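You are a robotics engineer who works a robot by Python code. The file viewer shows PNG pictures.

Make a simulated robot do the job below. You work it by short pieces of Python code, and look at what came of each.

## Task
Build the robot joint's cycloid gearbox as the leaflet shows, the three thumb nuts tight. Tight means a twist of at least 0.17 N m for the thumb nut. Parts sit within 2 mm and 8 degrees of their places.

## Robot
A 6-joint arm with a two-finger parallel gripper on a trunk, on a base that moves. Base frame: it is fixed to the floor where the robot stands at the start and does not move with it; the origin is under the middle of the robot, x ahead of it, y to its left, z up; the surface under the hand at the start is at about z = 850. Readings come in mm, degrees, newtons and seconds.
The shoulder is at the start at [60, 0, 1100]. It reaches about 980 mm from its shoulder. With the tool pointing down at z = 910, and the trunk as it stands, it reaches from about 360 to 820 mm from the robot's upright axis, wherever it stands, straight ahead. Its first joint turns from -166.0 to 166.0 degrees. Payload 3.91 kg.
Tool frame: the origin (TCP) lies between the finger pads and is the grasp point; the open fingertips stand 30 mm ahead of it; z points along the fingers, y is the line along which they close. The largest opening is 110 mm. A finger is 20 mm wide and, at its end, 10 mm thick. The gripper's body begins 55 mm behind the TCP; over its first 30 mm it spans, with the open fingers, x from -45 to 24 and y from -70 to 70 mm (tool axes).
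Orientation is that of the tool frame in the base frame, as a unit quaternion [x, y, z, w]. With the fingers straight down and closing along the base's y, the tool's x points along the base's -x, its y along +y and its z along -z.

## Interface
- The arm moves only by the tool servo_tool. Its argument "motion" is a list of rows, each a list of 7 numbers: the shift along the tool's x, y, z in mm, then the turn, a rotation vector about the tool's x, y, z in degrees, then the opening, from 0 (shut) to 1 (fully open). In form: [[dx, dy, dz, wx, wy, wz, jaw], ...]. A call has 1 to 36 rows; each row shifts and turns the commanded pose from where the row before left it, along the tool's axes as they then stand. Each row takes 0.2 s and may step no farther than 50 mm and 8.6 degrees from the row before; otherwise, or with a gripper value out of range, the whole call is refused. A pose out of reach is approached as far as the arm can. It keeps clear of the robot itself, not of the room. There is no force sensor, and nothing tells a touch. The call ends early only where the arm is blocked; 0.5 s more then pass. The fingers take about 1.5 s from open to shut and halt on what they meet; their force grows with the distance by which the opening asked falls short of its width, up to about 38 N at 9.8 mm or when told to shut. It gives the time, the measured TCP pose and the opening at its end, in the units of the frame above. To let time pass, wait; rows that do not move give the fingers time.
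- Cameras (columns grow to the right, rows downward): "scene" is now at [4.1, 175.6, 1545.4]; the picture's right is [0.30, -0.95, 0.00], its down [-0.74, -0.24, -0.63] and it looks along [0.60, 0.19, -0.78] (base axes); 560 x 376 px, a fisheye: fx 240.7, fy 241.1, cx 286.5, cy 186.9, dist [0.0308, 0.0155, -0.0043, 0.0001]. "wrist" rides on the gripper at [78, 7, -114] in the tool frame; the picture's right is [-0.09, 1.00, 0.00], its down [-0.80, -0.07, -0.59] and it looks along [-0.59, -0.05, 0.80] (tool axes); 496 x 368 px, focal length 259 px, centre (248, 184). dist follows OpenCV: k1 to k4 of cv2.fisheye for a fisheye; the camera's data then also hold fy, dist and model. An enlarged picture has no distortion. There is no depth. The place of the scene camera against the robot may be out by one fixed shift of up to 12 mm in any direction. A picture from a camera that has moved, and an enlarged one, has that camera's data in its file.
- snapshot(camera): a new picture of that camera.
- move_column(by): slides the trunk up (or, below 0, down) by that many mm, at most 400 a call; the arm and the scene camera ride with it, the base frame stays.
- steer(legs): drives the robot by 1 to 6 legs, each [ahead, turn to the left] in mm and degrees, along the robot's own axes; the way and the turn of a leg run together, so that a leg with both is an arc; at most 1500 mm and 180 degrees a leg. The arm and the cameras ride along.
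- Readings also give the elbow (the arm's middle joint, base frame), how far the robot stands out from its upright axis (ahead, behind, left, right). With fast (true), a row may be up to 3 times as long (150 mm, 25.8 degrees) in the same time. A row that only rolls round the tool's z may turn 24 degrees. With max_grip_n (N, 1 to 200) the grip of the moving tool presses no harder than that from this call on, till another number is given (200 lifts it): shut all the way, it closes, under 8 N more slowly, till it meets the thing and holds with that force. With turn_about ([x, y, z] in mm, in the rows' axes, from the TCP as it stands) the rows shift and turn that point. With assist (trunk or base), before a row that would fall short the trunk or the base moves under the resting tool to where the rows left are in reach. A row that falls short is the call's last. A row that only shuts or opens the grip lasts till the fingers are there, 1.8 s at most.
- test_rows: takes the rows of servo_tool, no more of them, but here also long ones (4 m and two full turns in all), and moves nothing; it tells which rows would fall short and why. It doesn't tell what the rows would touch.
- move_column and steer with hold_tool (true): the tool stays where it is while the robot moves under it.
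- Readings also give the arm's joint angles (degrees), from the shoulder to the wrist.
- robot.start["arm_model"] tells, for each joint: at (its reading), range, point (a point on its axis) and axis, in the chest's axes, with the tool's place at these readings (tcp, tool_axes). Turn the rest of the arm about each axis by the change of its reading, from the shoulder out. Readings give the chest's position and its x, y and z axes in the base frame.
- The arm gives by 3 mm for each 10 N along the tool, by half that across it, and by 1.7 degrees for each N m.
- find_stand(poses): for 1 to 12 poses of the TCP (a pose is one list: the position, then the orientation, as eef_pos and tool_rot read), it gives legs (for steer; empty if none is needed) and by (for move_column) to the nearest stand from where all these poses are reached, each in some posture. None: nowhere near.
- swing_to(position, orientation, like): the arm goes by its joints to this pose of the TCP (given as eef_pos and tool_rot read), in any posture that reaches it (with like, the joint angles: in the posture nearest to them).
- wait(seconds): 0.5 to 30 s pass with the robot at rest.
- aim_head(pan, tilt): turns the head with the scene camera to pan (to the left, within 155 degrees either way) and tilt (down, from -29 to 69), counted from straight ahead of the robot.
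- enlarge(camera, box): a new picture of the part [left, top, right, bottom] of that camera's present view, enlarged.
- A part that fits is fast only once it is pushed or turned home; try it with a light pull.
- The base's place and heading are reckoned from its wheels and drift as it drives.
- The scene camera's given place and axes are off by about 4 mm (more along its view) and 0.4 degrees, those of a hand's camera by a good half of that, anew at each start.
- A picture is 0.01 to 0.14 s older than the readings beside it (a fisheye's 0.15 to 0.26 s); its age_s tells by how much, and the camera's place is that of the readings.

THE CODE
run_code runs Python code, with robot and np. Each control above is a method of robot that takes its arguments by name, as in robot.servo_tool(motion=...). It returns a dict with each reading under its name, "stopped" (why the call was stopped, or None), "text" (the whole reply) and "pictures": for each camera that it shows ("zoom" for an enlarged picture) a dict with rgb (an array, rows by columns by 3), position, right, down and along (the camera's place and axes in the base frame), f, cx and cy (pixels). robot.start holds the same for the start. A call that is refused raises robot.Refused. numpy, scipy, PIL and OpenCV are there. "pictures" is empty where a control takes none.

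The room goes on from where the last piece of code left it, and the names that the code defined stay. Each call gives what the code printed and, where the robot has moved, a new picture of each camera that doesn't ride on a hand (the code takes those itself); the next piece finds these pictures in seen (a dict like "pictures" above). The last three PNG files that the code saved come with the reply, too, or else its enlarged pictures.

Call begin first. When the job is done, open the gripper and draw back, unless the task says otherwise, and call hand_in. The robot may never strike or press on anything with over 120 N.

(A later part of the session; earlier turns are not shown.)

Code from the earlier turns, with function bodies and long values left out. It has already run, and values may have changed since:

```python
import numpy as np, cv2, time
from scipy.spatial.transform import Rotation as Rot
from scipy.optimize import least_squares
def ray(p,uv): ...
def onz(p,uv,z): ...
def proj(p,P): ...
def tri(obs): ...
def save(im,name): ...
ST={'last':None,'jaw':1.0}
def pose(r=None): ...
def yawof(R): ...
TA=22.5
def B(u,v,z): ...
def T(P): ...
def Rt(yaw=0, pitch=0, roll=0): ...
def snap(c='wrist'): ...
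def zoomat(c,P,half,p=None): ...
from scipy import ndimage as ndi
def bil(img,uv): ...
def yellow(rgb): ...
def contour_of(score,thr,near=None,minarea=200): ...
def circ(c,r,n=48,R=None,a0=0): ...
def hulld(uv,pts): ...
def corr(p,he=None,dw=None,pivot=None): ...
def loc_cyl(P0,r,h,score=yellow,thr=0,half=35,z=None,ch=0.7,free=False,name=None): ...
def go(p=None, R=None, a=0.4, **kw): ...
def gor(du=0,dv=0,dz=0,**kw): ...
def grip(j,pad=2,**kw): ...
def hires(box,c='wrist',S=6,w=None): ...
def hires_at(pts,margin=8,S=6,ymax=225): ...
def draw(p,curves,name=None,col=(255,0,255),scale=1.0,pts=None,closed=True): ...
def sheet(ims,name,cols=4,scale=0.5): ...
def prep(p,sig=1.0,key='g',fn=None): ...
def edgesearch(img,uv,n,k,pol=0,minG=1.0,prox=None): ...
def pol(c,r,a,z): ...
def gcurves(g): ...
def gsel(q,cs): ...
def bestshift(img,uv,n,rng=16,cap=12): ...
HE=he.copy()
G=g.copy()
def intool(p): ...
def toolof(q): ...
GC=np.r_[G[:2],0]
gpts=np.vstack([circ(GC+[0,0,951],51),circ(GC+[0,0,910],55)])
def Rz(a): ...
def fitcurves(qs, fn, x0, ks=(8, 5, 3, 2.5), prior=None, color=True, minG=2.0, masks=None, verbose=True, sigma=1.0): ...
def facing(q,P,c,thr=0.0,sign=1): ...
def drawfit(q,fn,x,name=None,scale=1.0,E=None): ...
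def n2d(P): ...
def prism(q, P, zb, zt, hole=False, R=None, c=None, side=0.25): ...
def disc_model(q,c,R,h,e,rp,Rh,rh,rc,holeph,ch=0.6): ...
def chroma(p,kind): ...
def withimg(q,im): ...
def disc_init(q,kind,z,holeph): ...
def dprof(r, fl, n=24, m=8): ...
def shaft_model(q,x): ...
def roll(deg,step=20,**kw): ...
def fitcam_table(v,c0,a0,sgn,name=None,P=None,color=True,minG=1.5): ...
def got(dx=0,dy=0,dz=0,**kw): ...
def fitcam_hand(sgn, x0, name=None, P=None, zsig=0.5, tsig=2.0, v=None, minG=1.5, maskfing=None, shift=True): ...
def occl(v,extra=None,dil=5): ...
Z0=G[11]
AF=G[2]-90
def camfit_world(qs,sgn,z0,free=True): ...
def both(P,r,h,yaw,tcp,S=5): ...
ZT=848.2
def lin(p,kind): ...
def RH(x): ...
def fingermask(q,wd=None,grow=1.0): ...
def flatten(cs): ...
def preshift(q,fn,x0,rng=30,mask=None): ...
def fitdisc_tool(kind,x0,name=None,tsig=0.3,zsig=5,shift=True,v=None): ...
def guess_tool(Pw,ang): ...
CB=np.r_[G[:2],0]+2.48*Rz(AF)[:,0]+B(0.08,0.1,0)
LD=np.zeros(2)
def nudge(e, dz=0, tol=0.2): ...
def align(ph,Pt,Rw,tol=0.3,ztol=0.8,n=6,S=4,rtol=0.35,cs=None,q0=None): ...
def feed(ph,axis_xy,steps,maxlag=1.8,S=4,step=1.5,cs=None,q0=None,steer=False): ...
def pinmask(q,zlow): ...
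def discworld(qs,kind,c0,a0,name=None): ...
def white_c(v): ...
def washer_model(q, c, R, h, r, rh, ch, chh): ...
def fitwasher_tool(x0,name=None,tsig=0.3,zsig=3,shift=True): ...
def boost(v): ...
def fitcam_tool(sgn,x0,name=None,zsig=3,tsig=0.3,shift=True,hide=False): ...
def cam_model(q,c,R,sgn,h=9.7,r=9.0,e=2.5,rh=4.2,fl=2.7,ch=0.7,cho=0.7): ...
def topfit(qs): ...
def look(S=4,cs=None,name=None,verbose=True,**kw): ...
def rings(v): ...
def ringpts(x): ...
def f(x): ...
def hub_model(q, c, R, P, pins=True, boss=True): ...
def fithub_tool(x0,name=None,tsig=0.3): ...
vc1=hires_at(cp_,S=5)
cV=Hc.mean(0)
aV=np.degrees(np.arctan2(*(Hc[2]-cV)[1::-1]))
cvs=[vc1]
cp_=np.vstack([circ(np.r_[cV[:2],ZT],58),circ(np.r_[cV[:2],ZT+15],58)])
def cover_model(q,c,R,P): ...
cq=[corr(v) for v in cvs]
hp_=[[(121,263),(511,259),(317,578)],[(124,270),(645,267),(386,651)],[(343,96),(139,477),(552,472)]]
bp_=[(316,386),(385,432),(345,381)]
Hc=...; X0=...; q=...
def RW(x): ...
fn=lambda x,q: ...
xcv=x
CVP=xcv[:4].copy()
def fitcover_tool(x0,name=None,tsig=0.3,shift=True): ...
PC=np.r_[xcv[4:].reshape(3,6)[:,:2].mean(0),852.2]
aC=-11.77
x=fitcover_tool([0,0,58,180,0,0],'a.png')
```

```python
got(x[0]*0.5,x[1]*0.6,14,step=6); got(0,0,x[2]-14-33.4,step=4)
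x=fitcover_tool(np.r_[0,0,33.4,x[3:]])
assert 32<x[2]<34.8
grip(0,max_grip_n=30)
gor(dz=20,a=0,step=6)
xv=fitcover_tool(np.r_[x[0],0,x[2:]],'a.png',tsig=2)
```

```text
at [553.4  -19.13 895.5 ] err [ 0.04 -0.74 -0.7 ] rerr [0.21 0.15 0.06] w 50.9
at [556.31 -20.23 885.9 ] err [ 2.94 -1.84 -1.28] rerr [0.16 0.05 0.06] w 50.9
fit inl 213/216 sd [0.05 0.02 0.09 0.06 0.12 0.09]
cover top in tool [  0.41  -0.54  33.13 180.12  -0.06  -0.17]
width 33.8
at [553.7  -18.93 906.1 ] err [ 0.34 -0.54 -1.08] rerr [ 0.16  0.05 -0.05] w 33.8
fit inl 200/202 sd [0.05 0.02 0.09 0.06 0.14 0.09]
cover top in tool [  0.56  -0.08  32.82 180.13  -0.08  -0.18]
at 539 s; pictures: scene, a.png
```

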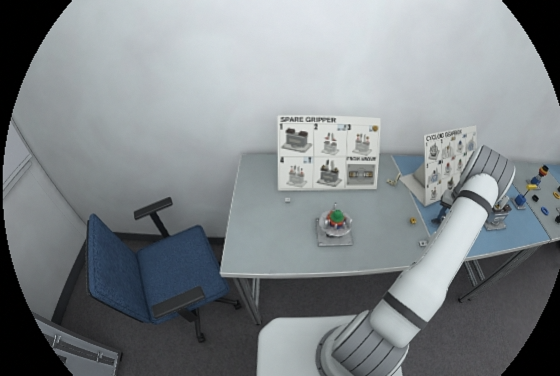

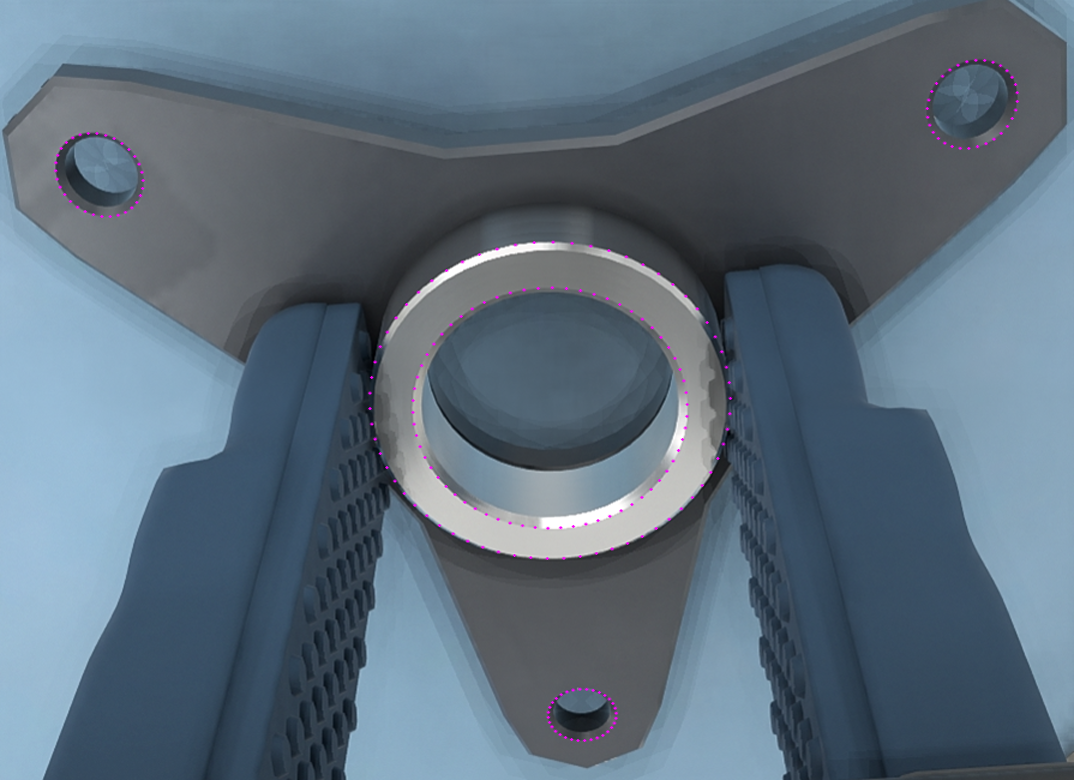

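```python
HELD=[]; FIXED=[]
def hullmask(q,hulls):
    m=np.zeros(q['rgb'].shape[:2],np.uint8)
    for P in hulls: cv2.fillConvexPoly(m,cv2.convexHull(np.round(proj(q,P)).astype(np.int32)),1)
    return m>0
def cover_hulls(c,R,grow=1.0):
    out=[]
    for k in range(3):
        P=np.vstack([circ((47,0,z),9.5+grow,16) for z in (0,-4)]+[circ((0,0,z),19.5+grow,16) for z in (0,-4)]); out.append(P@Rz(120*k).T@R.T+c)
    return out+[np.vstack([circ((0,0,z),17.5+grow,24) for z in (0,10)])@R.T+c]
_occl=occl
def occl(v,extra=None,dil=5):
    m=_occl(v,extra,dil); m|=fingermask(intool(v))
    if HELD: m|=hullmask(intool(v),HELD)
    if FIXED: m|=hullmask(corr(v),FIXED)
    return m
HELD=cover_hulls(xv[:3],RH(xv))
ph=xv[:3]+RH(xv)@np.array([0,0,-4.]); Rw=Rt(G[2]-TA-180+xv[3])
gor(dz=60,a=0); gor(du=-20,dz=90,a=0); go(B(535,250,1070),Rt(-15),a=0); go(GC+[0,0,1060],Rw,a=0)
Pt=GC+[0,0,978]; go(Pt-Rw@ph,Rw,a=0,step=10); LD[:]=0
xv2=fitcover_tool(xv,tsig=2,shift=False)
q,e,ok=align(ph,Pt,Rw,tol=0.6,n=5,rtol=0.25)
q,ok=feed(ph,G[:2]+B(0,0.15,0)[:2],[6,5,4],q0=q,steer=True,step=2,maxlag=2.5)
draw(q,[c for _,c in gcurves(G)],'a.png')
s=snap('scene'); save(zoomat('scene',CB+[0,0,945],18,s),'c.png')
```

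```text
at [554.25 -21.   965.6 ] err [ 0.89 -2.61 -1.58] rerr [0.21 0.15 0.06] w 33.8
at [ 536.04  -20.28 1055.3 ] err [ 2.68 -1.89 -1.88] rerr [ 0.21  0.15 -0.05] w 33.8
at [ 534.82  246.71 1069.5 ] err [-0.18 -3.29 -0.5 ] rerr [ 0.    0.   -0.39] w 33.8
at [ 553.71  443.35 1057.8 ] err [ 2.11 -1.06 -2.2 ] rerr [ 0.25  0.07 -0.07] w 33.8
at [ 554.23  443.03 1013.8 ] err [ 2.08 -1.45 -1.02] rerr [ 0.25  0.07 -0.07] w 33.8
fit inl 188/194 sd [0.05 0.02 0.09 0.06 0.14 0.1 ]
cover top in tool [  0.55  -0.09  32.81 180.12  -0.09  -0.19]
  miss [ 0.11 -0.49  1.6 ] rot [-0.17 -0.08  0.01] inl 157/172
  miss [-0.02 -0.44 -0.24] rot [-0.17 -0.07  0.02] inl 168/184
  part z 972.39 off [ 0.95 -0.71] lag 0.15 yaw -0.42 tilt [-0.03  0.17] w 33.8 inl 146/166
  part z 967.59 off [ 0.01 -0.62] lag 0.35 yaw -0.42 tilt [-0.1   0.16] w 33.8 inl 135/153
  part z 963.73 off [-0.07 -0.53] lag 0.49 yaw -0.44 tilt [-0.06  0.12] w 33.8 inl 137/151
at 550 s; pictures: scene, a.png, c.png
```

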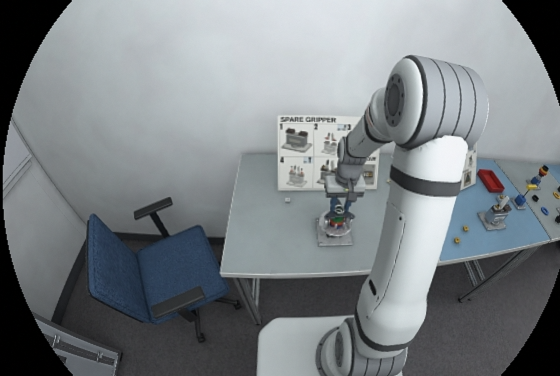

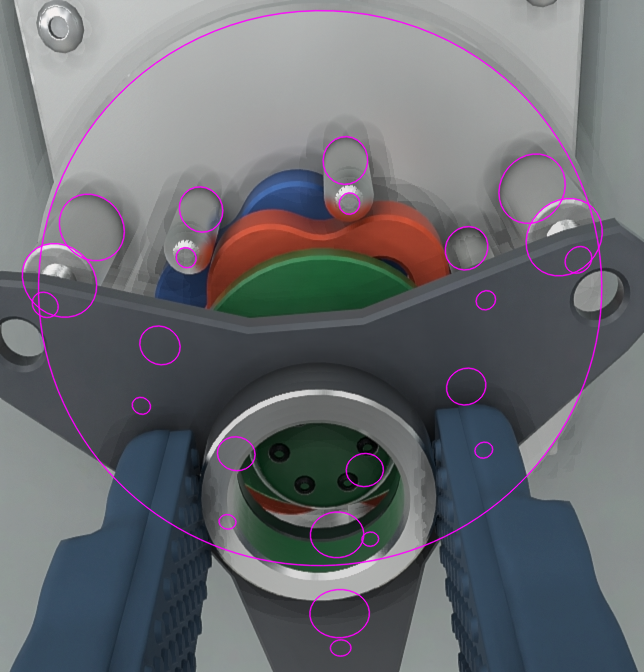

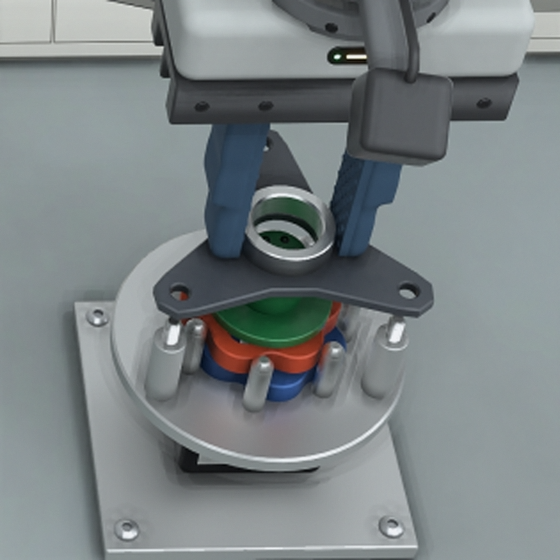

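```python
q,ok=feed(ph,G[:2]+B(0,0.1,0)[:2],[2],q0=q,steer=True,step=2,maxlag=2.0)
q,ok=feed(ph,G[:2],[2,2,3,3,2,2,3],q0=q,step=1.5,maxlag=2.0)
xv2=fitcover_tool(xv,'b.png',tsig=2,shift=False)
s=snap('scene'); save(zoomat('scene',CB+[0,0,945],18,s),'c.png')
```

```text
part z 961.93 off [0.44 0.88] lag 0.20 yaw -0.46 tilt [-0.11  0.17] w 33.8 inl 134/151
  part z 959.74 off [-0.25  1.03] lag -0.19 yaw -0.44 tilt [-0.08  0.19] w 33.8 inl 131/148
  part z 957.79 off [0.15 1.1 ] lag -0.14 yaw -0.44 tilt [-0.12  0.11] w 33.8 inl 131/146
  part z 954.74 off [0.21 0.74] lag -0.19 yaw -0.44 tilt [-0.09  0.1 ] w 33.8 inl 126/142
  part z 951.97 off [0.54 0.71] lag 0.04 yaw -0.43 tilt [-0.08  0.16] w 33.8 inl 124/136
  part z 949.56 off [0.14 0.62] lag -0.37 yaw -0.41 tilt [-0.09  0.17] w 33.8 inl 115/125
  part z 948.05 off [0.29 0.53] lag 0.12 yaw -0.40 tilt [-0.03  0.12] w 33.8 inl 113/124
  part z 944.86 off [0.41 0.38] lag -0.07 yaw -0.41 tilt [-0.08  0.19] w 33.8 inl 104/116
fit inl 193/202 sd [0.05 0.02 0.09 0.06 0.14 0.1 ]
cover top in tool [  0.55  -0.09  32.85 180.13  -0.09  -0.11]
at 556 s; pictures: scene, b.png, c.png
```

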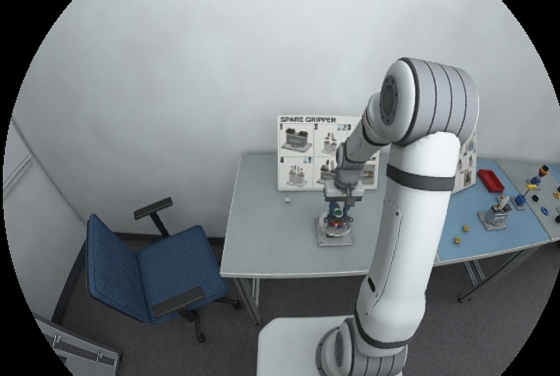

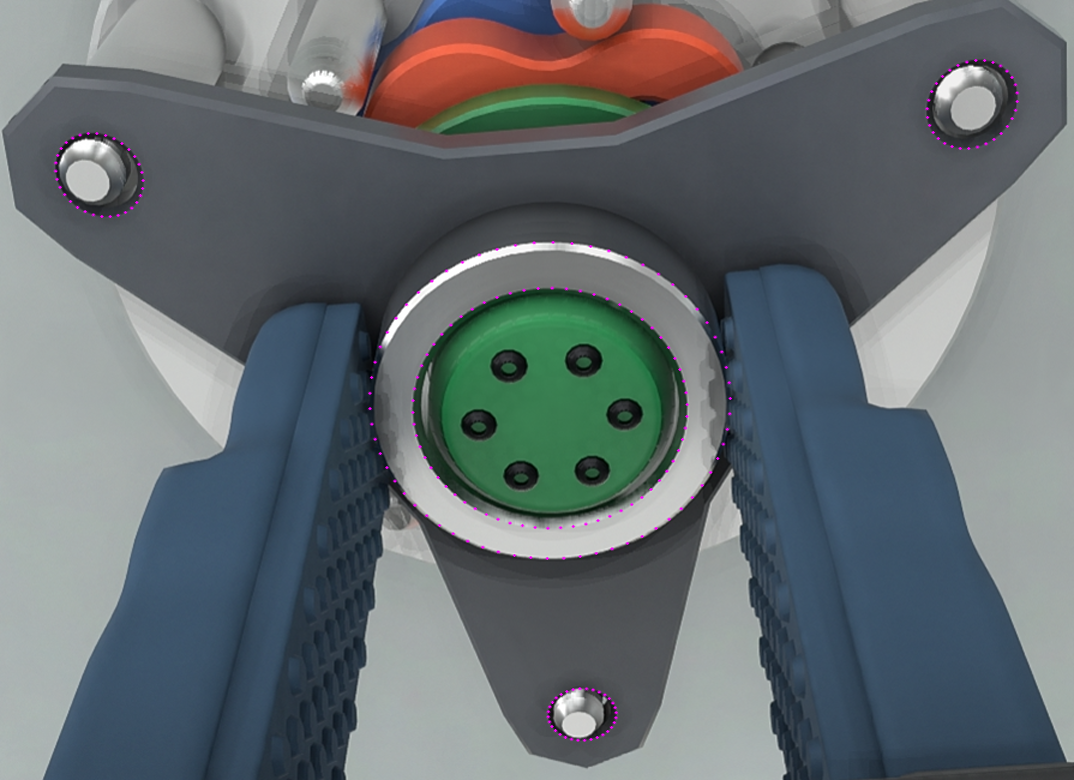

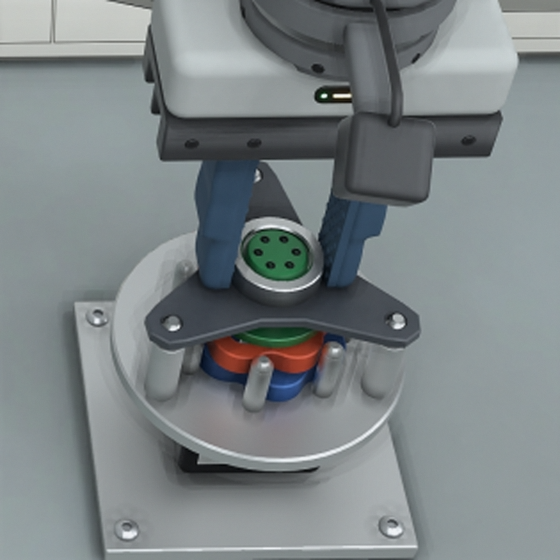

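```python
q,ok=feed(ph,G[:2],[2.5,1.5,1.5,1.5,1.5],q0=q,step=1.5,maxlag=2.0)
gor(dz=2,a=0); grip(46/110,pad=3)
gor(dz=10,a=0,step=4); gor(dz=25,a=0,step=10); grip(1.0)
HELD=[]; FIXED=cover_hulls(GC+[0,0,944.4],Rz(G[2]),grow=2)
qa=look(S=6); go(GC+[0,0,1005],Rt(120),a=0); qb=look(S=6); go(GC+[0,0,1005],Rt(0),a=0)
def studmask(q):
    return hullmask(q,[np.vstack([circ(pol(G[:2],47,G[2]+120*k,z),3.3,16) for z in (944,951.3)]) for k in range(3)]+[np.vstack([circ(GC+[0,0,z],12.5,24) for z in (954,961)])])
fn=lambda x,q:cover_model(q,x[:3],RW(x),CVP)
xcw,E=fitcurves([qa,qb],fn,np.r_[G[:2],944.4,G[2],0,0],ks=(6,4,2.5,2),masks=[studmask(qa),studmask(qb)],minG=1.0)
print('cover top',T(xcw[:3]-GC-[0,0,Z0]),xcw[3]-G[2],xcw[4:])
drawfit(qa,fn,xcw,'a.png');
```

```text
part z 942.24 off [0.51 0.33] lag -0.12 yaw -0.43 tilt [-0.1   0.15] w 33.8 inl 104/117
  part z 941.27 off [0.52 0.33] lag 0.41 yaw -0.44 tilt [-0.07  0.09] w 33.8 inl 106/120
  part z 941.27 off [0.46 0.42] lag 1.90 yaw -0.43 tilt [-0.07  0.06] w 33.8 inl 111/119
  part z 941.25 off [0.42 0.45] lag 3.39 yaw -0.43 tilt [-0.05  0.08] w 33.8 inl 100/117
at [552.79 443.73 978.6 ] err [ 1.   -1.43  1.5 ] rerr [ 0.11 -0.02 -0.07] w 33.8
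width 46.1
at [554.3  444.51 987.7 ] err [ 2.51 -0.65  0.6 ] rerr [ 0.11 -0.02  0.18] w 46.1
at [ 553.58  443.3  1012.2 ] err [ 1.79 -1.87  0.1 ] rerr [ 0.11 -0.02  0.18] w 46.1
width 109.6
true [ 552.34  445.01 1011.58] yaw -0.43 tilt [-0.12  0.14] | true-cmd [ 0.55 -0.15 -0.52] inl 139/165
at [ 553.41  444.45 1004.4 ] err [ 1.8   0.04 -0.6 ] rerr [-0.17  0.15  0.3 ] w 109.6
true [ 552.5   445.23 1004.03] yaw 120.07 tilt [-0.06 -0.11] | true-cmd [ 0.89  0.82 -0.97] inl 138/175
at [ 554.05  445.48 1003.3 ] err [ 2.45  1.07 -1.7 ] rerr [0.07 0.34 0.1 ] w 109.6
fit inl 309/315 sd [0.02 0.02 0.05 0.04 0.1  0.1 ]
cover top [ 0.44 -0.08 35.46] -0.018334512009083426 [ 0.07 -0.05]
at 572 s; pictures: scene, a.png
```

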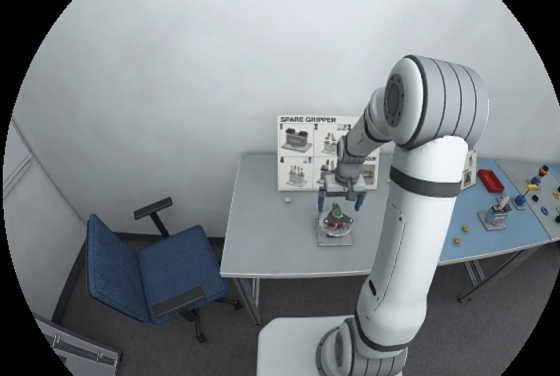

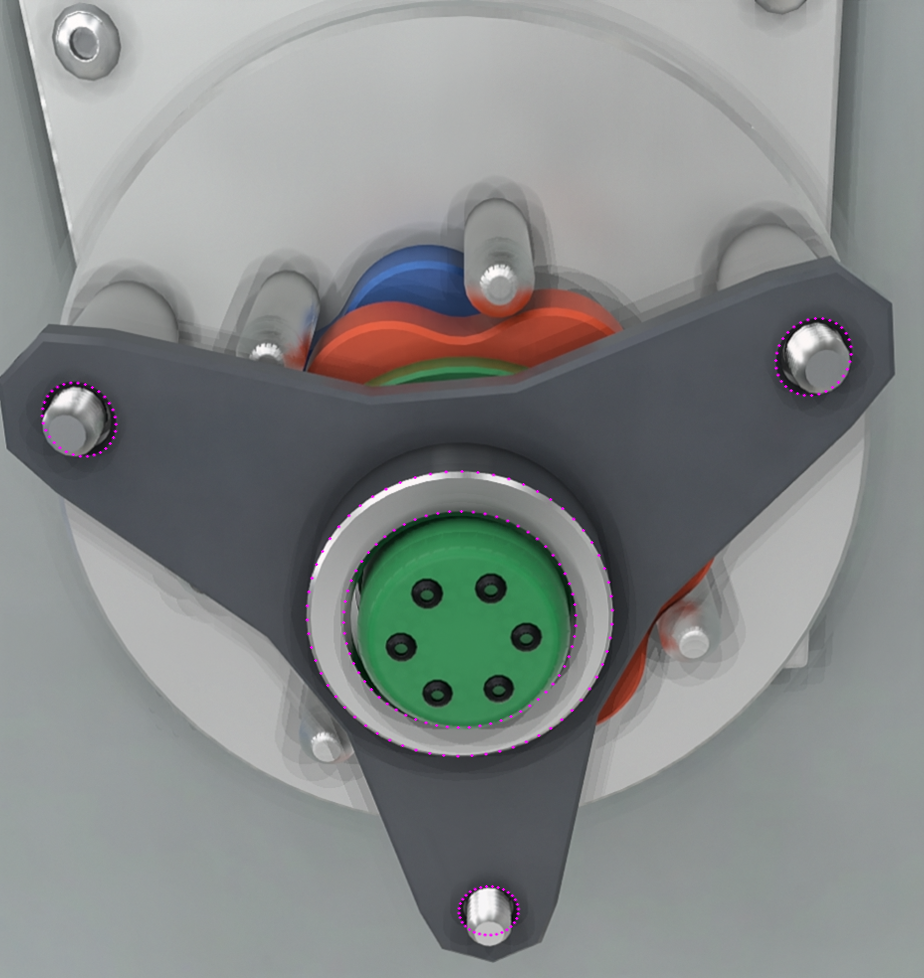

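```python
go(GC+[0,0,1040],Rt(0),a=0,jaw=0.4); NA=B(575,113,ZT); go(NA+[0,0,190],Rt(0),a=0); go(NA+[0,0,100],a=0)
NA,zz=loc_cyl(NA+[0,0,5],12.8,9.6,free=True)
nv=[]
for yw,off,z in [(0,40,65),(0,0,55),(-70,0,60)]:
    R=Rt(yw); go(NA+[0,0,z]-R[:,0]*off,R,a=0,quiet=True); nv.append(hires_at(np.vstack([circ(NA,15),circ(NA+[0,0,10],15)]),margin=4))
sheet(nv,'a.png',3,1.4)
```

```text
at [ 553.11  442.95 1039.3 ] err [ 1.51 -1.46 -0.7 ] rerr [ 0.02  0.11 -0.13] w 77.2
at [ 576.36  112.07 1037.4 ] err [ 1.36 -0.93 -0.8 ] rerr [ 0.02  0.11 -0.13] w 45.0
at [576.01 113.84 946.7 ] err [ 1.01  0.84 -1.5 ] rerr [ 0.02  0.11 -0.13] w 45.0
loc [579.01 113.24 848.2 ] [13.36  8.08] rms 0.77
at 581 s; pictures: scene, a.png
```

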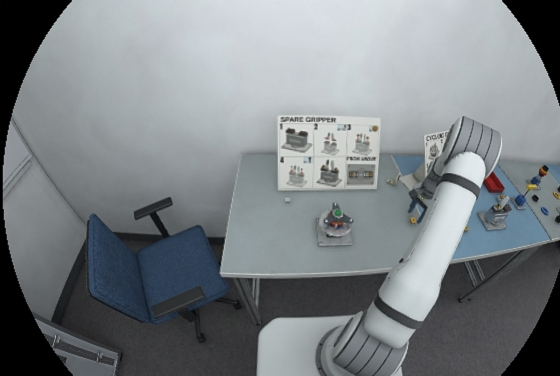

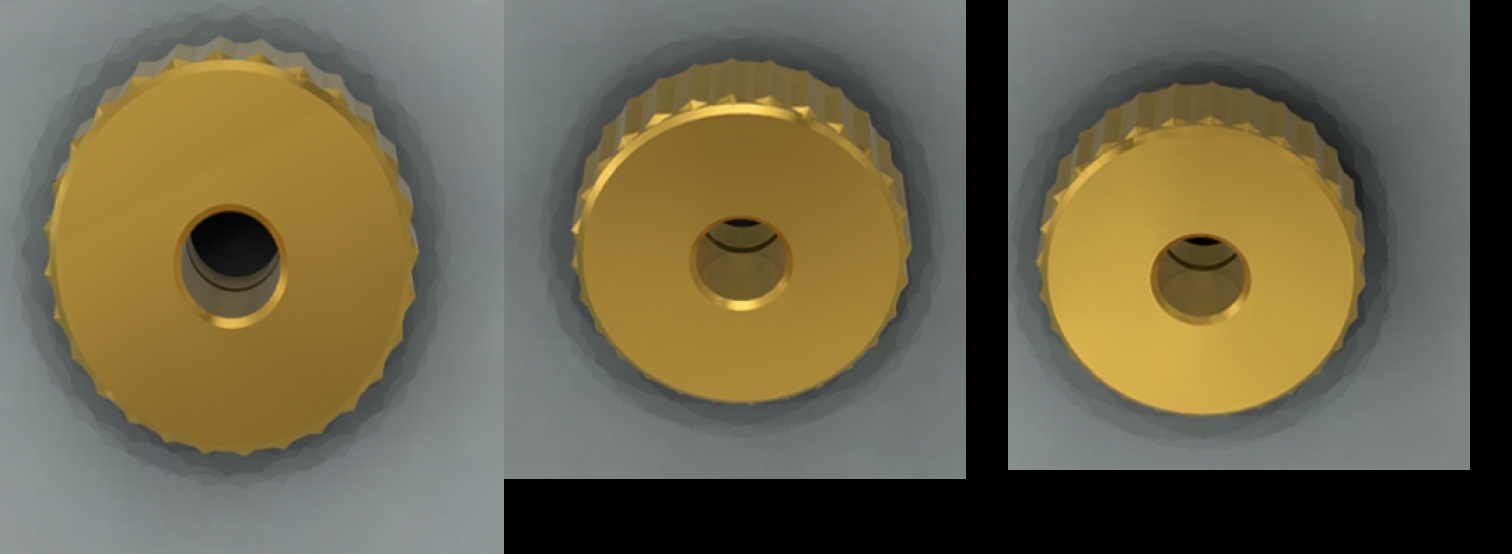

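```python
go(NA+B(0,40,100),Rt(-80),a=0,jaw=0.6); go(NA+B(-10,55,100),Rt(-80,48),a=0); go(NA+B(-10,55,50),a=0,step=15)
v=hires_at(np.vstack([circ(NA,15),circ(NA+[0,0,14],15)]),margin=4); nv.append(v); save(cv2.resize(v['rgb'],None,fx=2,fy=2,interpolation=cv2.INTER_CUBIC),'a.png')
go(NA+B(-10,55,100),a=0); go(NA+B(0,0,100),Rt(-30),a=0,jaw=0.38)
```

```text
at [579.67 152.47 946.7 ] err [ 0.66 -0.76 -1.5 ] rerr [-0.05  0.25  0.27] w 65.9
at [570.51 167.2  946.8 ] err [ 1.5  -1.04 -1.4 ] rerr [ 0.18 -0.11  0.  ] w 65.9
at [570.79 167.09 897.5 ] err [ 1.78 -1.15 -0.7 ] rerr [ 0.12 -0.22 -0.07] w 65.9
at [569.19 166.88 946.6 ] err [ 0.18 -1.35 -1.6 ] rerr [ 0.24 -0.2   0.04] w 65.9
at [580.24 112.3  947.3 ] err [ 1.23 -0.94 -0.9 ] rerr [ 0.    0.   -0.18] w 41.9
at 589 s; pictures: scene, a.png
```

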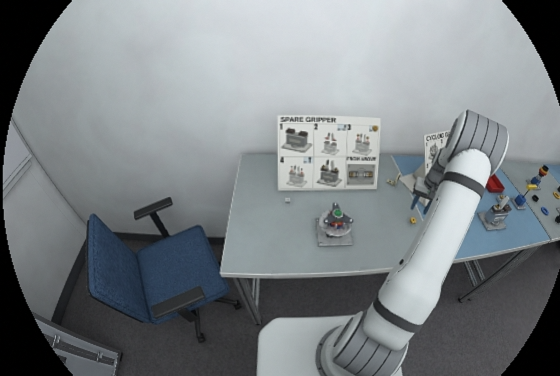

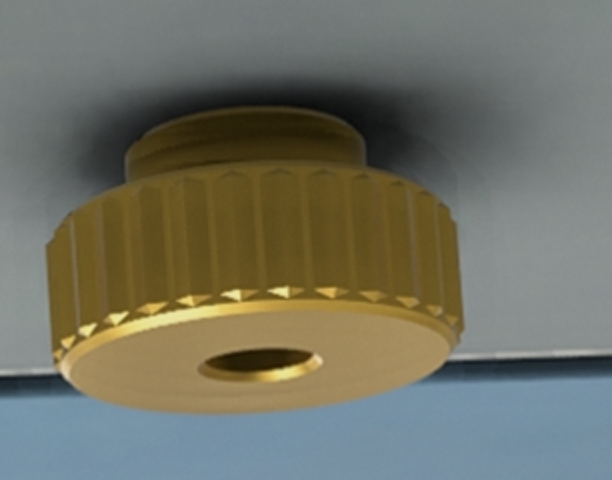

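```python
nq=[corr(v) for v in nv]
hc=[(231/1.4,266/1.4),((741-504)/1.4,263/1.4),((1200-1008)/1.4,279/1.4),(261/2,365/2)]
X,res=tri(list(zip(nq,hc))); print(T(X),res)
def nut_model(q,c,R,P,collar=False):
    r1,r3,H,rc=P[:4]; out=[(circ((0,0,0),r1,64)@R.T+c,None),(circ((0,0,0),r3,32)@R.T+c,None)]
    out[0]=(out[0][0],None)
    if collar:
        W=circ((0,0,-H+0.4),rc,48)@R.T+c; out.append((W,facing(q,W,W.mean(0),0.3)))
    return out
for i,q in enumerate(nq): q['i']=i
C0=[]
for q,uv in zip(nq,hc):
    d=ray(q,uv)[0]; C0.append(q['position']+d*((X-q['position'])@d))
def fn(x,q): return nut_model(q,x[4+3*q['i']:7+3*q['i']],np.eye(3),x[:4],q['i']==3)
def pr(x):
    C=x[4:].reshape(4,3); return np.r_[((C-C.mean(0))/0.7).ravel(),(C[:,2].mean()-x[2]-ZT)/0.6]
x,E=fitcurves(nq,fn,np.r_[11.5,3.8,14,7.2,np.ravel(C0)],ks=(5,3,2.5,2),minG=1.0,prior=pr); print(x[:4],T(x[4:].reshape(4,3))); xnut=x
sheet([drawfit(q,fn,x,scale=2) for q in nq],'a.png',2,1)
```

```text
[576.   113.26 862.11] [0.93 0.81 0.23 0.02]
fit inl 370/380 sd [0.04 0.02 0.16 0.31 0.12 0.03 0.56 0.25 0.08 0.53 0.15 0.22 0.54 0.33 0.59 0.18]
[11.72  3.85 14.39  6.96] [[575.82 112.28 862.55]
 [576.01 114.   862.74]
 [575.91 113.2  861.69]
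 [575.85 113.56 862.14]]
at 589 s; pictures: a.png
```

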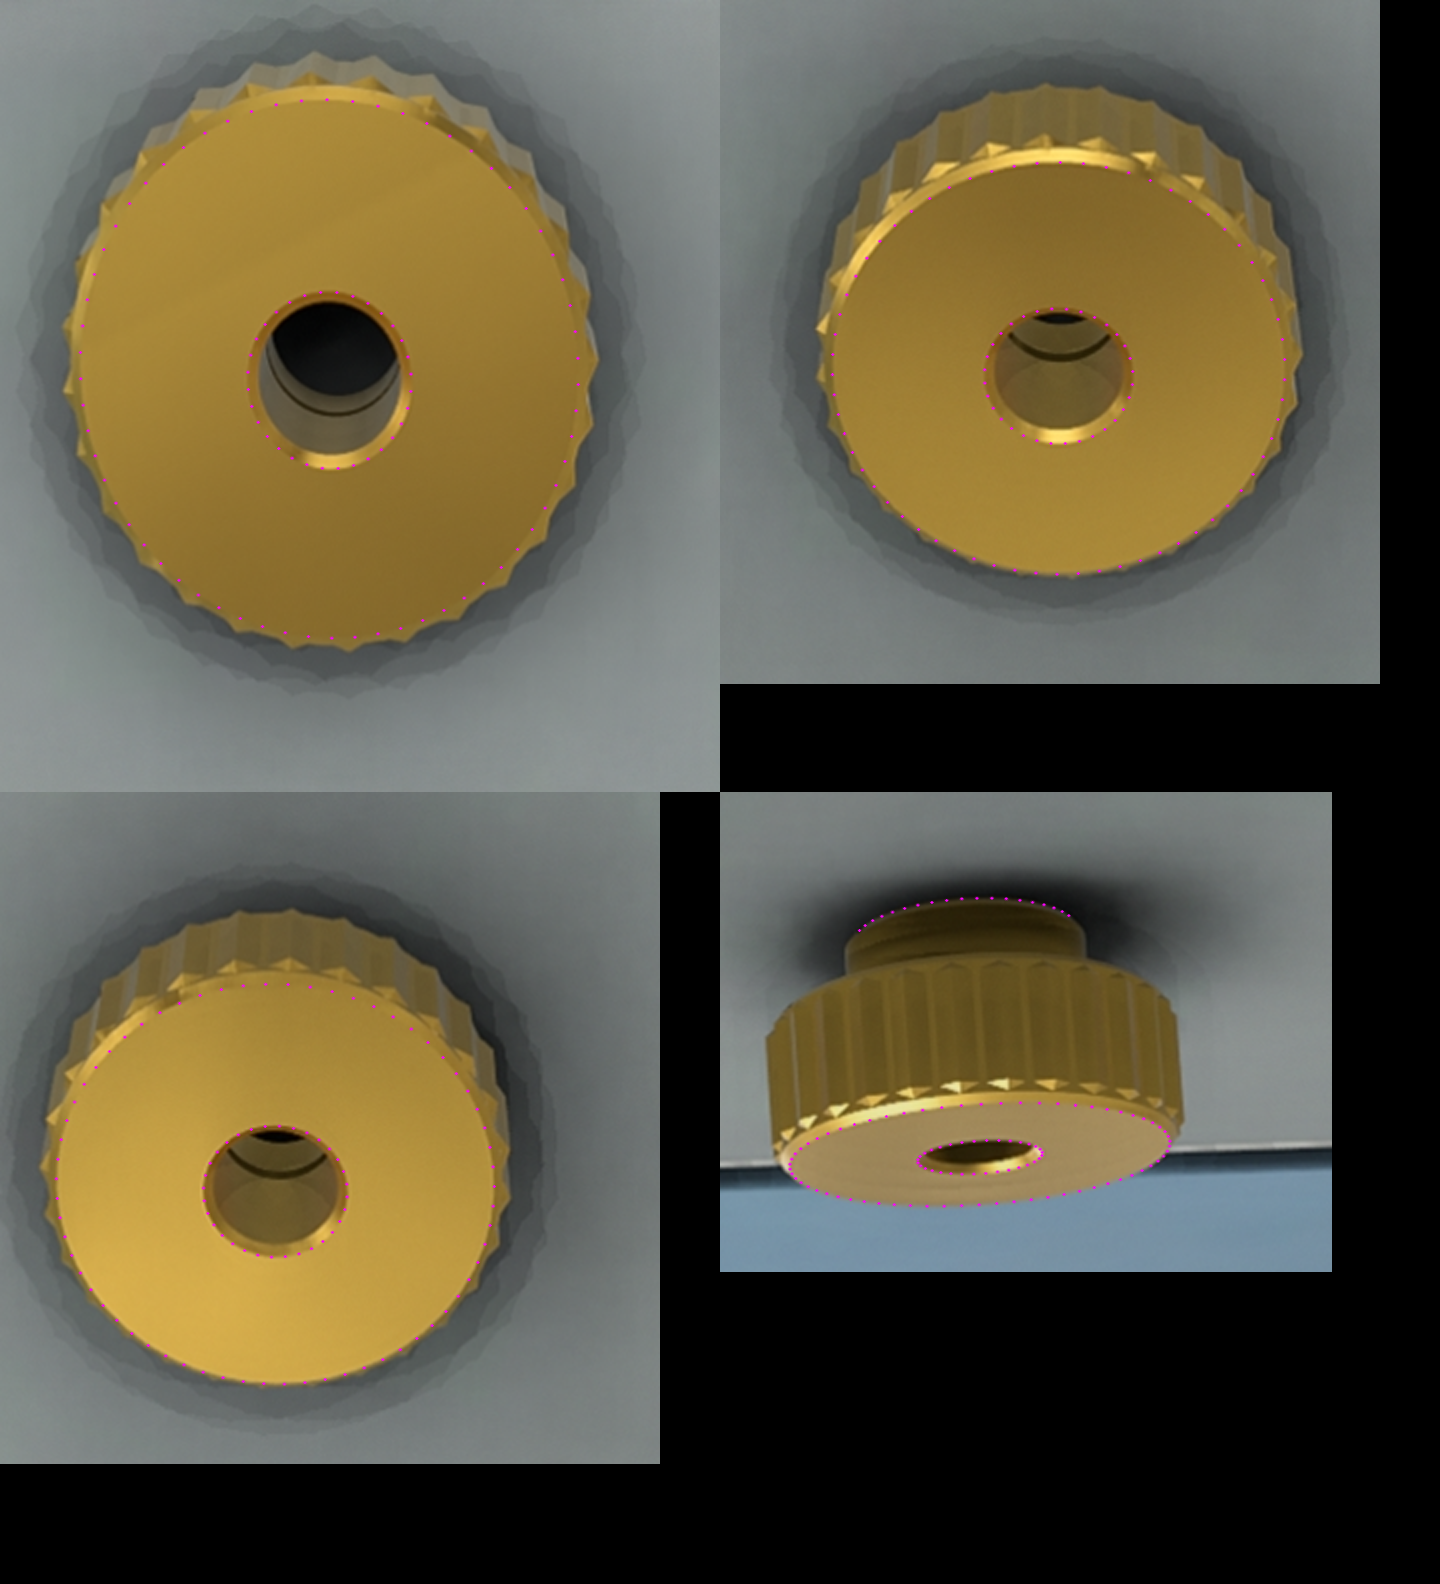

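```python
NP=np.array([11.72,3.85,14.0,7.0])
STUD=[pol(G[:2],47,G[2]+120*k,0) for k in range(3)]   # 0: far, 1: left, 2: right
NUTZ={}     # stud -> z of nut top
go(NA+[0,0,190],Rt(0),a=0,jaw=1.0); go(GC+[0,0,1040],Rt(0),a=0); go(GC+[0,0,1005],Rt(0),a=0,step=12)
qa=look(S=6)
r=rings(qa); 
def hubring(x): return np.array([pol(x[:2],7.0,x[3]+60*k,x[2]) for k in range(6)])
uv=proj(qa,hubring(np.r_[G[:2],960.4,AF])); v_=dict(qa)
r=np.array([p for p in r if np.linalg.norm(uv-p,axis=1).min()<12]); idx=[np.linalg.norm(uv-p,axis=1).argmin() for p in r]; print(len(r))
xhw=least_squares(lambda x:np.r_[(proj(qa,hubring(x))[idx]-r).ravel(),(x[2]-960.4)/0.1],np.r_[G[:2],960.4,AF]).x; print(T(xhw[:3]-GC),xhw[3]-TA)
def nut_hull(c,grow=0.7): return np.vstack([circ(c+[0,0,z],13+grow,20) for z in (0.3,-9.3)]+[circ(c+[0,0,-14],7+grow,12)])
def look2(S=4,name=None,verbose=True,box=None):
    w=snap(); v=hires(box,S=S,w=w) if box is not None else hires_at(gpts,margin=3,S=S,ymax=212)
    q0=corr(v); qt=intool(v); H,W=v['rgb'].shape[:2]
    hand=fingermask(qt,grow=1.5)|hullmask(qt,HELD)|hullmask(qt,[np.array([[x,y,z] for x in (-45,25) for y in (-72,72) for z in (-54,-70)])])
    nuts=[nut_hull(STUD[k]+[0,0,z],2) for k,z in NUTZ.items()]
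    low=_occl(v)|hand|hullmask(q0,FIXED+nuts); hubh=np.vstack([circ(GC+[0,0,z],13,24) for z in (954,961.5)]); bush=np.vstack([circ(GC+[0,0,z],19,24) for z in (945,956)])
    up=hand|hullmask(q0,nuts); cs=[]
    def add(n,P,m):
        ii=np.round(proj(q0,P)).astype(int); cs.append((n,P,~m[ii[:,1].clip(0,H-1),ii[:,0].clip(0,W-1)]))
    for n,P in gcurves(G):
        if n in('pin','plate','pinbase'): add(n,P,low)
        elif n=='stud': add(n,P,up|hullmask(q0,[hubh]))
    cm=cover_model(q0,xcw[:3],RW(xcw),CVP); sm=up|hullmask(q0,[np.vstack([circ(STUD[k]+[0,0,z],3.4,16) for z in (945.5,951.3)]) for k in range(3)]+[hubh,bush])
    for k in range(3): add('hole',cm[k][0],sm)
    hm=up|hullmask(q0,[hubh]); add('bush',cm[3][0],hm); add('bush',cm[4][0],hm)
    for P in hubring(xhw): add('ring',circ(P,1.62,12),up)
    S_=S/6; img=prep(v,max(0.7,S_)); piv=pose(v['r'])[0]; P=np.vstack([c[1] for c in cs]); vis=np.concatenate([c[2] for c in cs]); cs2=[c[:2] for c in cs]; sig=np.array((.8,.8,.6,.15,.15,.2))
    best=None
    for dz in (0,1.5,-1.5):
        dw=np.array([0,0,dz,0,0,0.])
        for it,k in enumerate((7,4,2.5,2.5)):
            uv,n,m=gsel(corr(v,HE,dw,piv),cs2); m&=vis&(uv[:,0]>5)&(uv[:,0]<W-6)&(uv[:,1]>5)&(uv[:,1]<H-6)
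            if it==0: uv=uv+bestshift(img,uv[m],n[m],int(22*S_))
            e,ok,b=edgesearch(img,uv,n,max(k*S_,1.5),minG=1.2); ok&=m
            raw=lambda x:((proj(corr(v,HE,x,piv),P[ok])-e[ok])*n[ok]).sum(1)/max(S_,0.7)
            if it==0: dw=least_squares(lambda x:np.r_[0.15*raw(x),x/sig],dw,loss='soft_l1').x
            def f(x): r=raw(x); return np.r_[0.6*np.sign(r)*np.sqrt(np.log1p(r**2)),x/sig]
            s=least_squares(f,dw); dw=s.x
        inl=int((np.abs(raw(dw))<1.2).sum())
        if best is None or inl>best[0]: best=(inl,int(m.sum()),dw,m,np.sqrt(np.diag(np.linalg.inv(s.jac.T@s.jac))))
        if best[0]>0.72*best[1]: break
    q=corr(v,HE,best[2],piv); q['tp'],q['tR']=toolof(q); q['inl'],q['n']=best[:2]; q['sd']=best[4]
    q['yaw']=(yawof(q['tR'])-TA+180)%360-180
    if verbose: print('true',T(q['tp']),'yaw %.2f'%q['yaw'],'tilt',np.degrees(T(q['tR'][:,2]))[:2],'| true-cmd',T(q['tp']-v['cp']),'inl %d/%d'%(q['inl'],q['n']),'sd',q['sd'])
    if name: draw(q,[],name,pts=proj(q,P[best[3]]))
    return q
q=look2(5,'a.png')
```

```text
at [ 580.56  112.28 1036.1 ] err [ 1.54 -0.96 -2.1 ] rerr [-0.04 -0.22  0.1 ] w 109.9
at [ 553.51  443.65 1038.1 ] err [ 1.91 -0.76 -1.9 ] rerr [-0.02 -0.11 -0.01] w 109.9
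at [ 553.54  443.21 1003.2 ] err [ 1.94 -1.2  -1.8 ] rerr [-0.02 -0.11 -0.01] w 109.9
true [ 552.46  444.78 1003.25] yaw -0.02 tilt [ 0.04 -0.01] | true-cmd [ 0.86  0.37 -1.75] inl 137/172
6
[  0.17   0.4  960.4 ] -90.49855533330512
true [ 552.51  444.78 1003.19] yaw 0.00 tilt [0.02 0.  ] | true-cmd [ 0.91  0.37 -1.81] inl 395/449 sd [0.05 0.05 0.06 0.04 0.04 0.03]
at 593 s; pictures: scene, a.png
```

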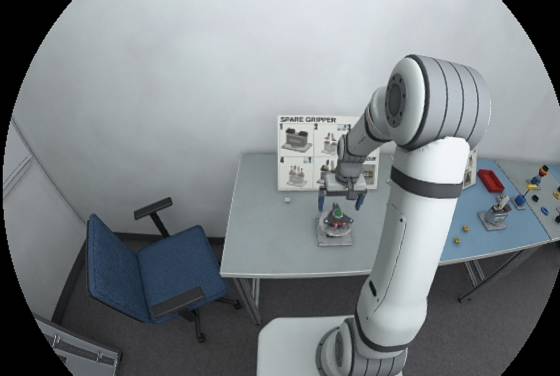

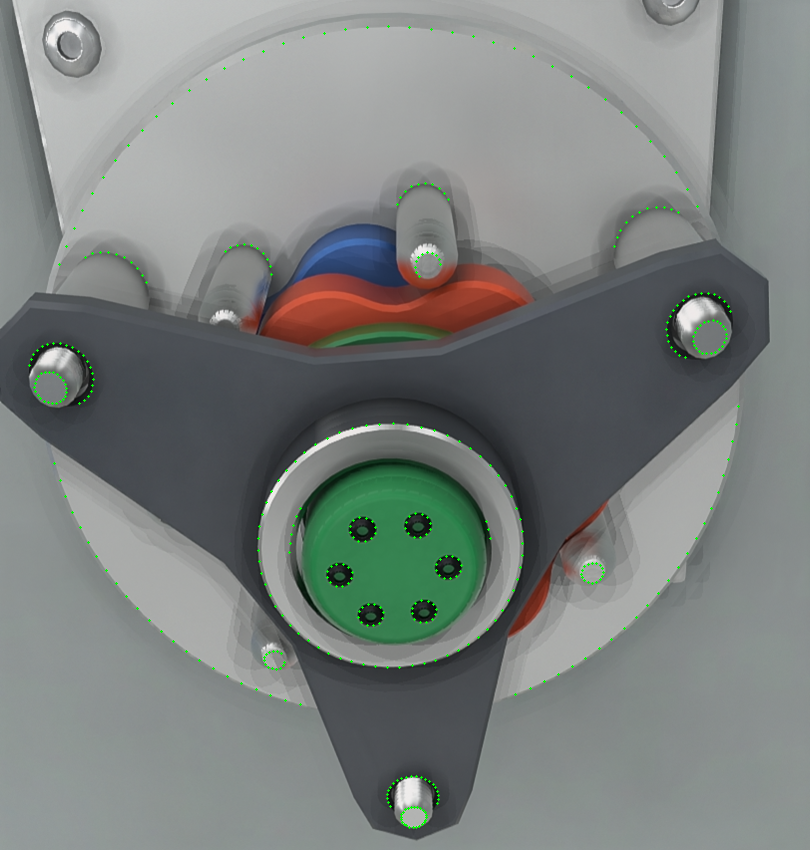

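```python
def fitnut_tool(x0,name=None,tsig=0.3,zsig=3,shift=True,verbose=True):
    x0=np.array(x0,float); w=snap(); uv=proj(intool(w),np.vstack([circ(x0[:3],16),circ(x0[:3]+[0,0,9],16)]))
    v=hires([uv[:,0].min(),uv[:,1].min(),uv[:,0].max(),min(212,uv[:,1].max())],w=w); q=intool(v); fm=fingermask(q,grow=0.3)
    def fn(x,q):
        R=RH(x); c=x[:3]; W=circ((0,0,0),NP[0],96)@R.T+c; d=q['position']-c; d[2]=0; s=((W-c)@d)/NP[0]/np.linalg.norm(d)
        return [(W,None),(circ((0,0,0),NP[1],40)@R.T+c,None)]
    xs=x0.copy()
    if shift:
        c=contour_of(yellow(v['rgb']),12,near=proj(q,x0[:3]),minarea=5000)
        if c is not None and abs(ST['last']['width']-24)>4:
            g=lambda p:hulld(proj(q,np.vstack([circ((p[0],p[1],x0[2]+z),r) for z,r in ((0,11.72),(1.2,12.8),(8.2,12.8))])),c[::5])
            xs[:2]=least_squares(g,x0[:2],loss='cauchy',f_scale=3).x
        xs=preshift(q,fn,xs,5 if abs(ST['last']['width']-24)>4 else 14,fm)
    x,E=fitcurves([q],fn,xs,ks=(3.5,3,2,2),masks=[fm],minG=0.8,prior=lambda x:np.r_[(x[2]-x0[2])/zsig,x[3],x[4:]/tsig],verbose=False)
    # knurl phase from the side wall that faces the camera
    a=np.radians(np.arange(-50,50,0.5)); img=prep(q); prof=0
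    for z in (2.5,3.5,4.5,5.5,6.5): prof=prof+bil(img,proj(q,np.c_[12.7*np.cos(a),12.7*np.sin(a),z+0*a]+x[:3]))
    prof=prof/5; prof=prof-ndi.gaussian_filter1d(prof,12)
    tip=bil(img,proj(q,np.c_[12.6*np.cos(a),12.6*np.sin(a),0.95+0*a]+x[:3])); tip=tip-ndi.gaussian_filter1d(tip,12)
    ST['knurl']=(prof,tip); ST['nutpic']=q
    if name: drawfit(q,fn,x,name,2)
    if verbose: print('nut top in tool',x,'pts',len(E[0][0]))
    return x
def picknut(P,yaw,name=None):
    top=np.r_[P[:2],ZT+14]
    go(top+[0,0,90],Rt(yaw),a=0,jaw=0.38,quiet=True); go(top+[0,0,50],a=0,step=12,quiet=True)
    x=fitnut_tool([0,0,50,0,0,0]); assert np.hypot(*x[:2])<6
    got(x[0],x[1],x[2]-32,step=6,quiet=True); x=fitnut_tool([0,0,32,0,0,0]); assert np.hypot(*x[:2])<3
    got(x[0]*0.5,x[1]*0.5,x[2]-21.3,step=4,quiet=True); x=fitnut_tool([0,0,21.3,0,0,0]); last=0
    for i in range(7):
        if abs(x[0])<0.27 and abs(x[1])<1.2 and abs(x[2]-21.3)<1.3: break
        s=np.sign(x[0]); d=0.8*x[0] if s==last else s*max(0.8*abs(x[0])-0.3,0.15); last=s
        got(d if abs(x[0])>=0.27 else 0,0.5*x[1] if abs(x[1])>=1.2 else 0,0.7*(x[2]-21.3) if abs(x[2]-21.3)>=1.3 else 0,quiet=True,nmin=2); x=fitnut_tool(x)
    assert abs(x[0])<0.9
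    grip(0,max_grip_n=20); gor(dz=20,a=0,step=6,quiet=True)
    return fitnut_tool(np.r_[x[0],0,x[2:]],name,tsig=1.5,zsig=0.5)
ST['cp']=ST['cp']+B(0.7,0.3,-1.3)
NA=np.r_[xnut[4:].reshape(4,3).mean(0)[:2],ZT]
go(GC+[0,0,1040],Rt(0),a=0,jaw=0.38); go(NA+[0,0,190],Rt(-30),a=0)
xn=picknut(NA,-30,'a.png')
```

```text
at [ 552.57  442.96 1040.9 ] err [ 0.97 -1.45  0.9 ] rerr [ 0.07 -0.25  0.1 ] w 85.9
at [ 576.3  112.2 1038.6] err [ 0.41 -1.06  0.4 ] rerr [-0.05 -0.1  -0.18] w 41.9
nut top in tool [ 0.64 -0.13 48.58 -0.   -0.03 -0.08] pts 127
nut top in tool [-0.69 -0.61 32.28 -0.   -0.05 -0.12] pts 133
nut top in tool [ 0.57  0.52 22.07 -0.   -0.05 -0.06] pts 133
nut top in tool [ 0.71  0.2  21.62 -0.   -0.05 -0.1 ] pts 133
nut top in tool [-0.02  0.54 21.31 -0.   -0.05 -0.09] pts 132
width 23.5
nut top in tool [-0.29 -0.03 21.25 -0.   -0.34 -0.02] pts 102
at 606 s; pictures: scene, a.png
```

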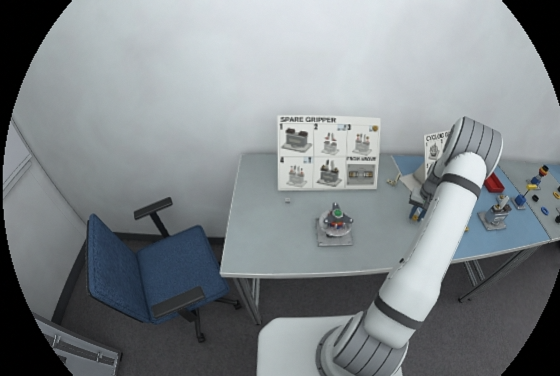

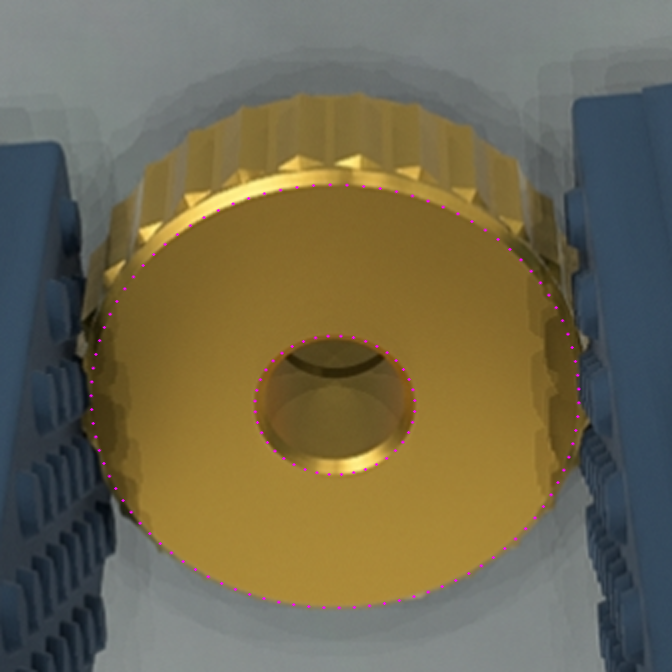

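```python
look_old=look
def look(S=4,cs=None,name=None,verbose=True): return look2(S,name,verbose)
def nut_held(x): return [np.vstack([circ(x[:3]+[0,0,z],14,20) for z in (-0.5,9.5)]+[circ(x[:3]+[0,0,14],8,12)])]
def tostud(k,xn,yaw):
    global HELD,ph,Rw
    HELD=nut_held(xn); ph=xn[:3]+[0,0,14]; Rw=Rt(yaw)
    go(STUD[k]+[0,0,1040],Rt(yaw/2),a=0,quiet=True); go(STUD[k]+[0,0,1030],Rw,a=0,quiet=True)
    Pt=STUD[k]+[0,0,966]; go(Pt-Rw@ph,Rw,a=0,step=10,quiet=True); LD[:]=0
    q,e,ok=align(ph,Pt,Rw,tol=0.6,n=4)
    return feed(ph,STUD[k][:2],[4,4,3,2],q0=q,steer=True,step=2,maxlag=2.5)
gor(dz=130,a=0)
q,ok=tostud(1,xn,119.45)
q=look(4,name='a.png')
s=snap('scene'); save(zoomat('scene',STUD[1]+[0,0,950],12,s),'c.png')
```

```text
at [ 575.89  111.72 1033.8 ] err [ 1.09 -1.67 -0.84] rerr [-0.1   0.05 -0.07] w 23.5
  miss [-0.42 -0.6   1.01] rot [0.14 0.09 0.11] inl 262/308
  miss [-0.56 -0.61 -0.3 ] rot [0.13 0.15 0.12] inl 268/320
  miss [0.43 0.29 0.15] rot [0.13 0.14 0.11] inl 266/318
  part z 962.68 off [0.15 0.07] lag 0.83 yaw 119.32 tilt [ 0.17 -0.14] w 23.5 inl 262/318
  part z 958.42 off [-0.44  0.08] lag 0.57 yaw 119.32 tilt [ 0.15 -0.14] w 23.5 inl 255/304
  part z 955.20 off [0.55 0.11] lag 0.35 yaw 119.32 tilt [ 0.16 -0.14] w 23.5 inl 254/308
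  part z 953.33 off [0.84 0.16] lag 0.48 yaw 119.32 tilt [ 0.16 -0.13] w 23.5 inl 257/309
true [529.35 485.31 988.57] yaw 119.32 tilt [ 0.16 -0.13] | true-cmd [ 0.97  0.73 -0.48] inl 258/309 sd [0.03 0.04 0.06 0.04 0.04 0.03]
at 618 s; pictures: scene, a.png, c.png
```

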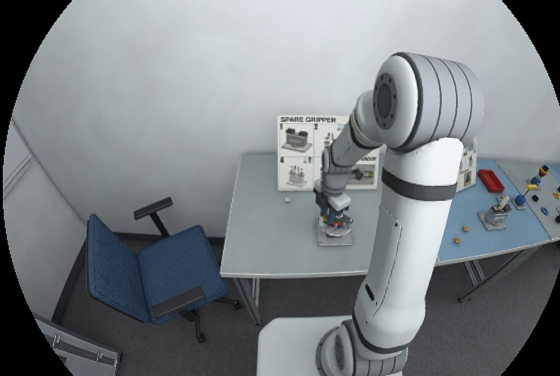

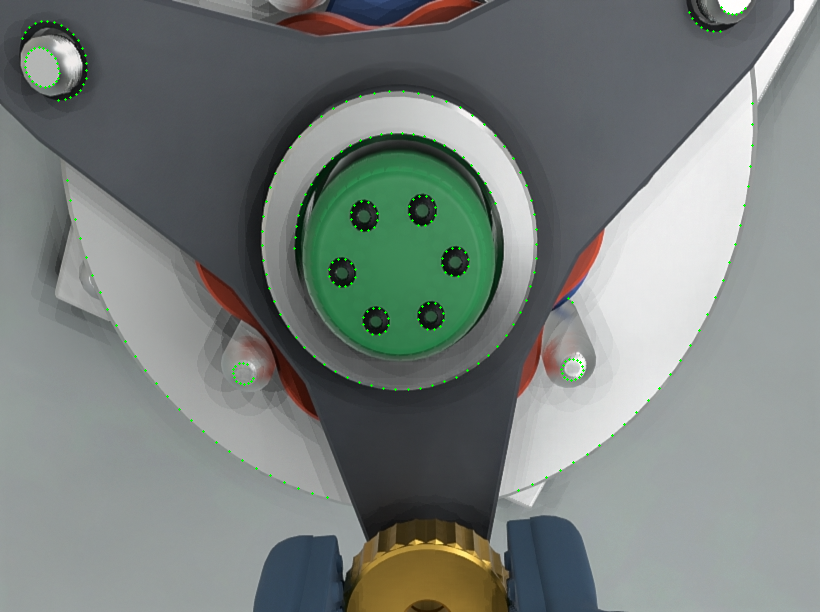

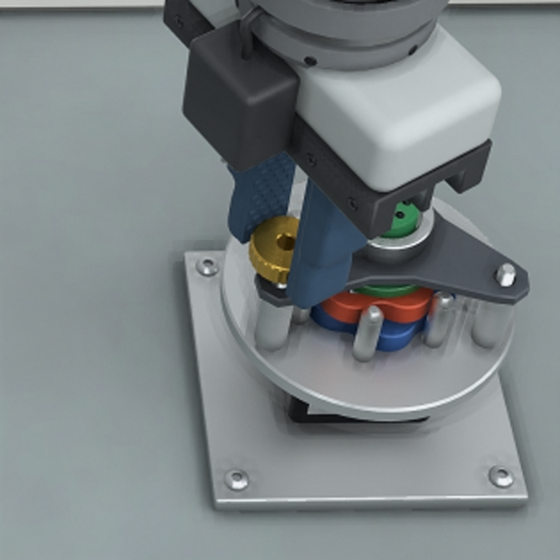

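```python
q,ok=feed(ph,STUD[1][:2],[1.2],q0=q,steer=True,step=2,maxlag=2.5)
q,ok=feed(ph,STUD[1][:2],[1.3,1.2,1.2,1.2,1.2,1.2],q0=q,step=1.5,maxlag=1.6)
x=fitnut_tool(xn,'a.png',tsig=1.5,zsig=0.5,shift=False)
s=snap('scene'); save(zoomat('scene',STUD[1]+[0,0,950],12,s),'c.png')
```

```text
part z 951.96 off [0.04 0.13] lag -0.16 yaw 119.34 tilt [ 0.17 -0.1 ] w 23.6 inl 254/307
  part z 950.47 off [-0.17  0.11] lag -0.19 yaw 119.32 tilt [ 0.25 -0.15] w 23.3 inl 254/308
  part z 950.48 off [-0.15  0.11] lag 1.02 yaw 119.31 tilt [ 0.24 -0.13] w 23.0 inl 255/308
  part z 950.48 off [-0.15  0.12] lag 2.22 yaw 119.29 tilt [ 0.27 -0.11] w 23.0 inl 257/308
nut top in tool [-0.53 -0.17 21.32  0.    0.18  0.68] pts 29
at 620 s; pictures: scene, a.png, c.png
```

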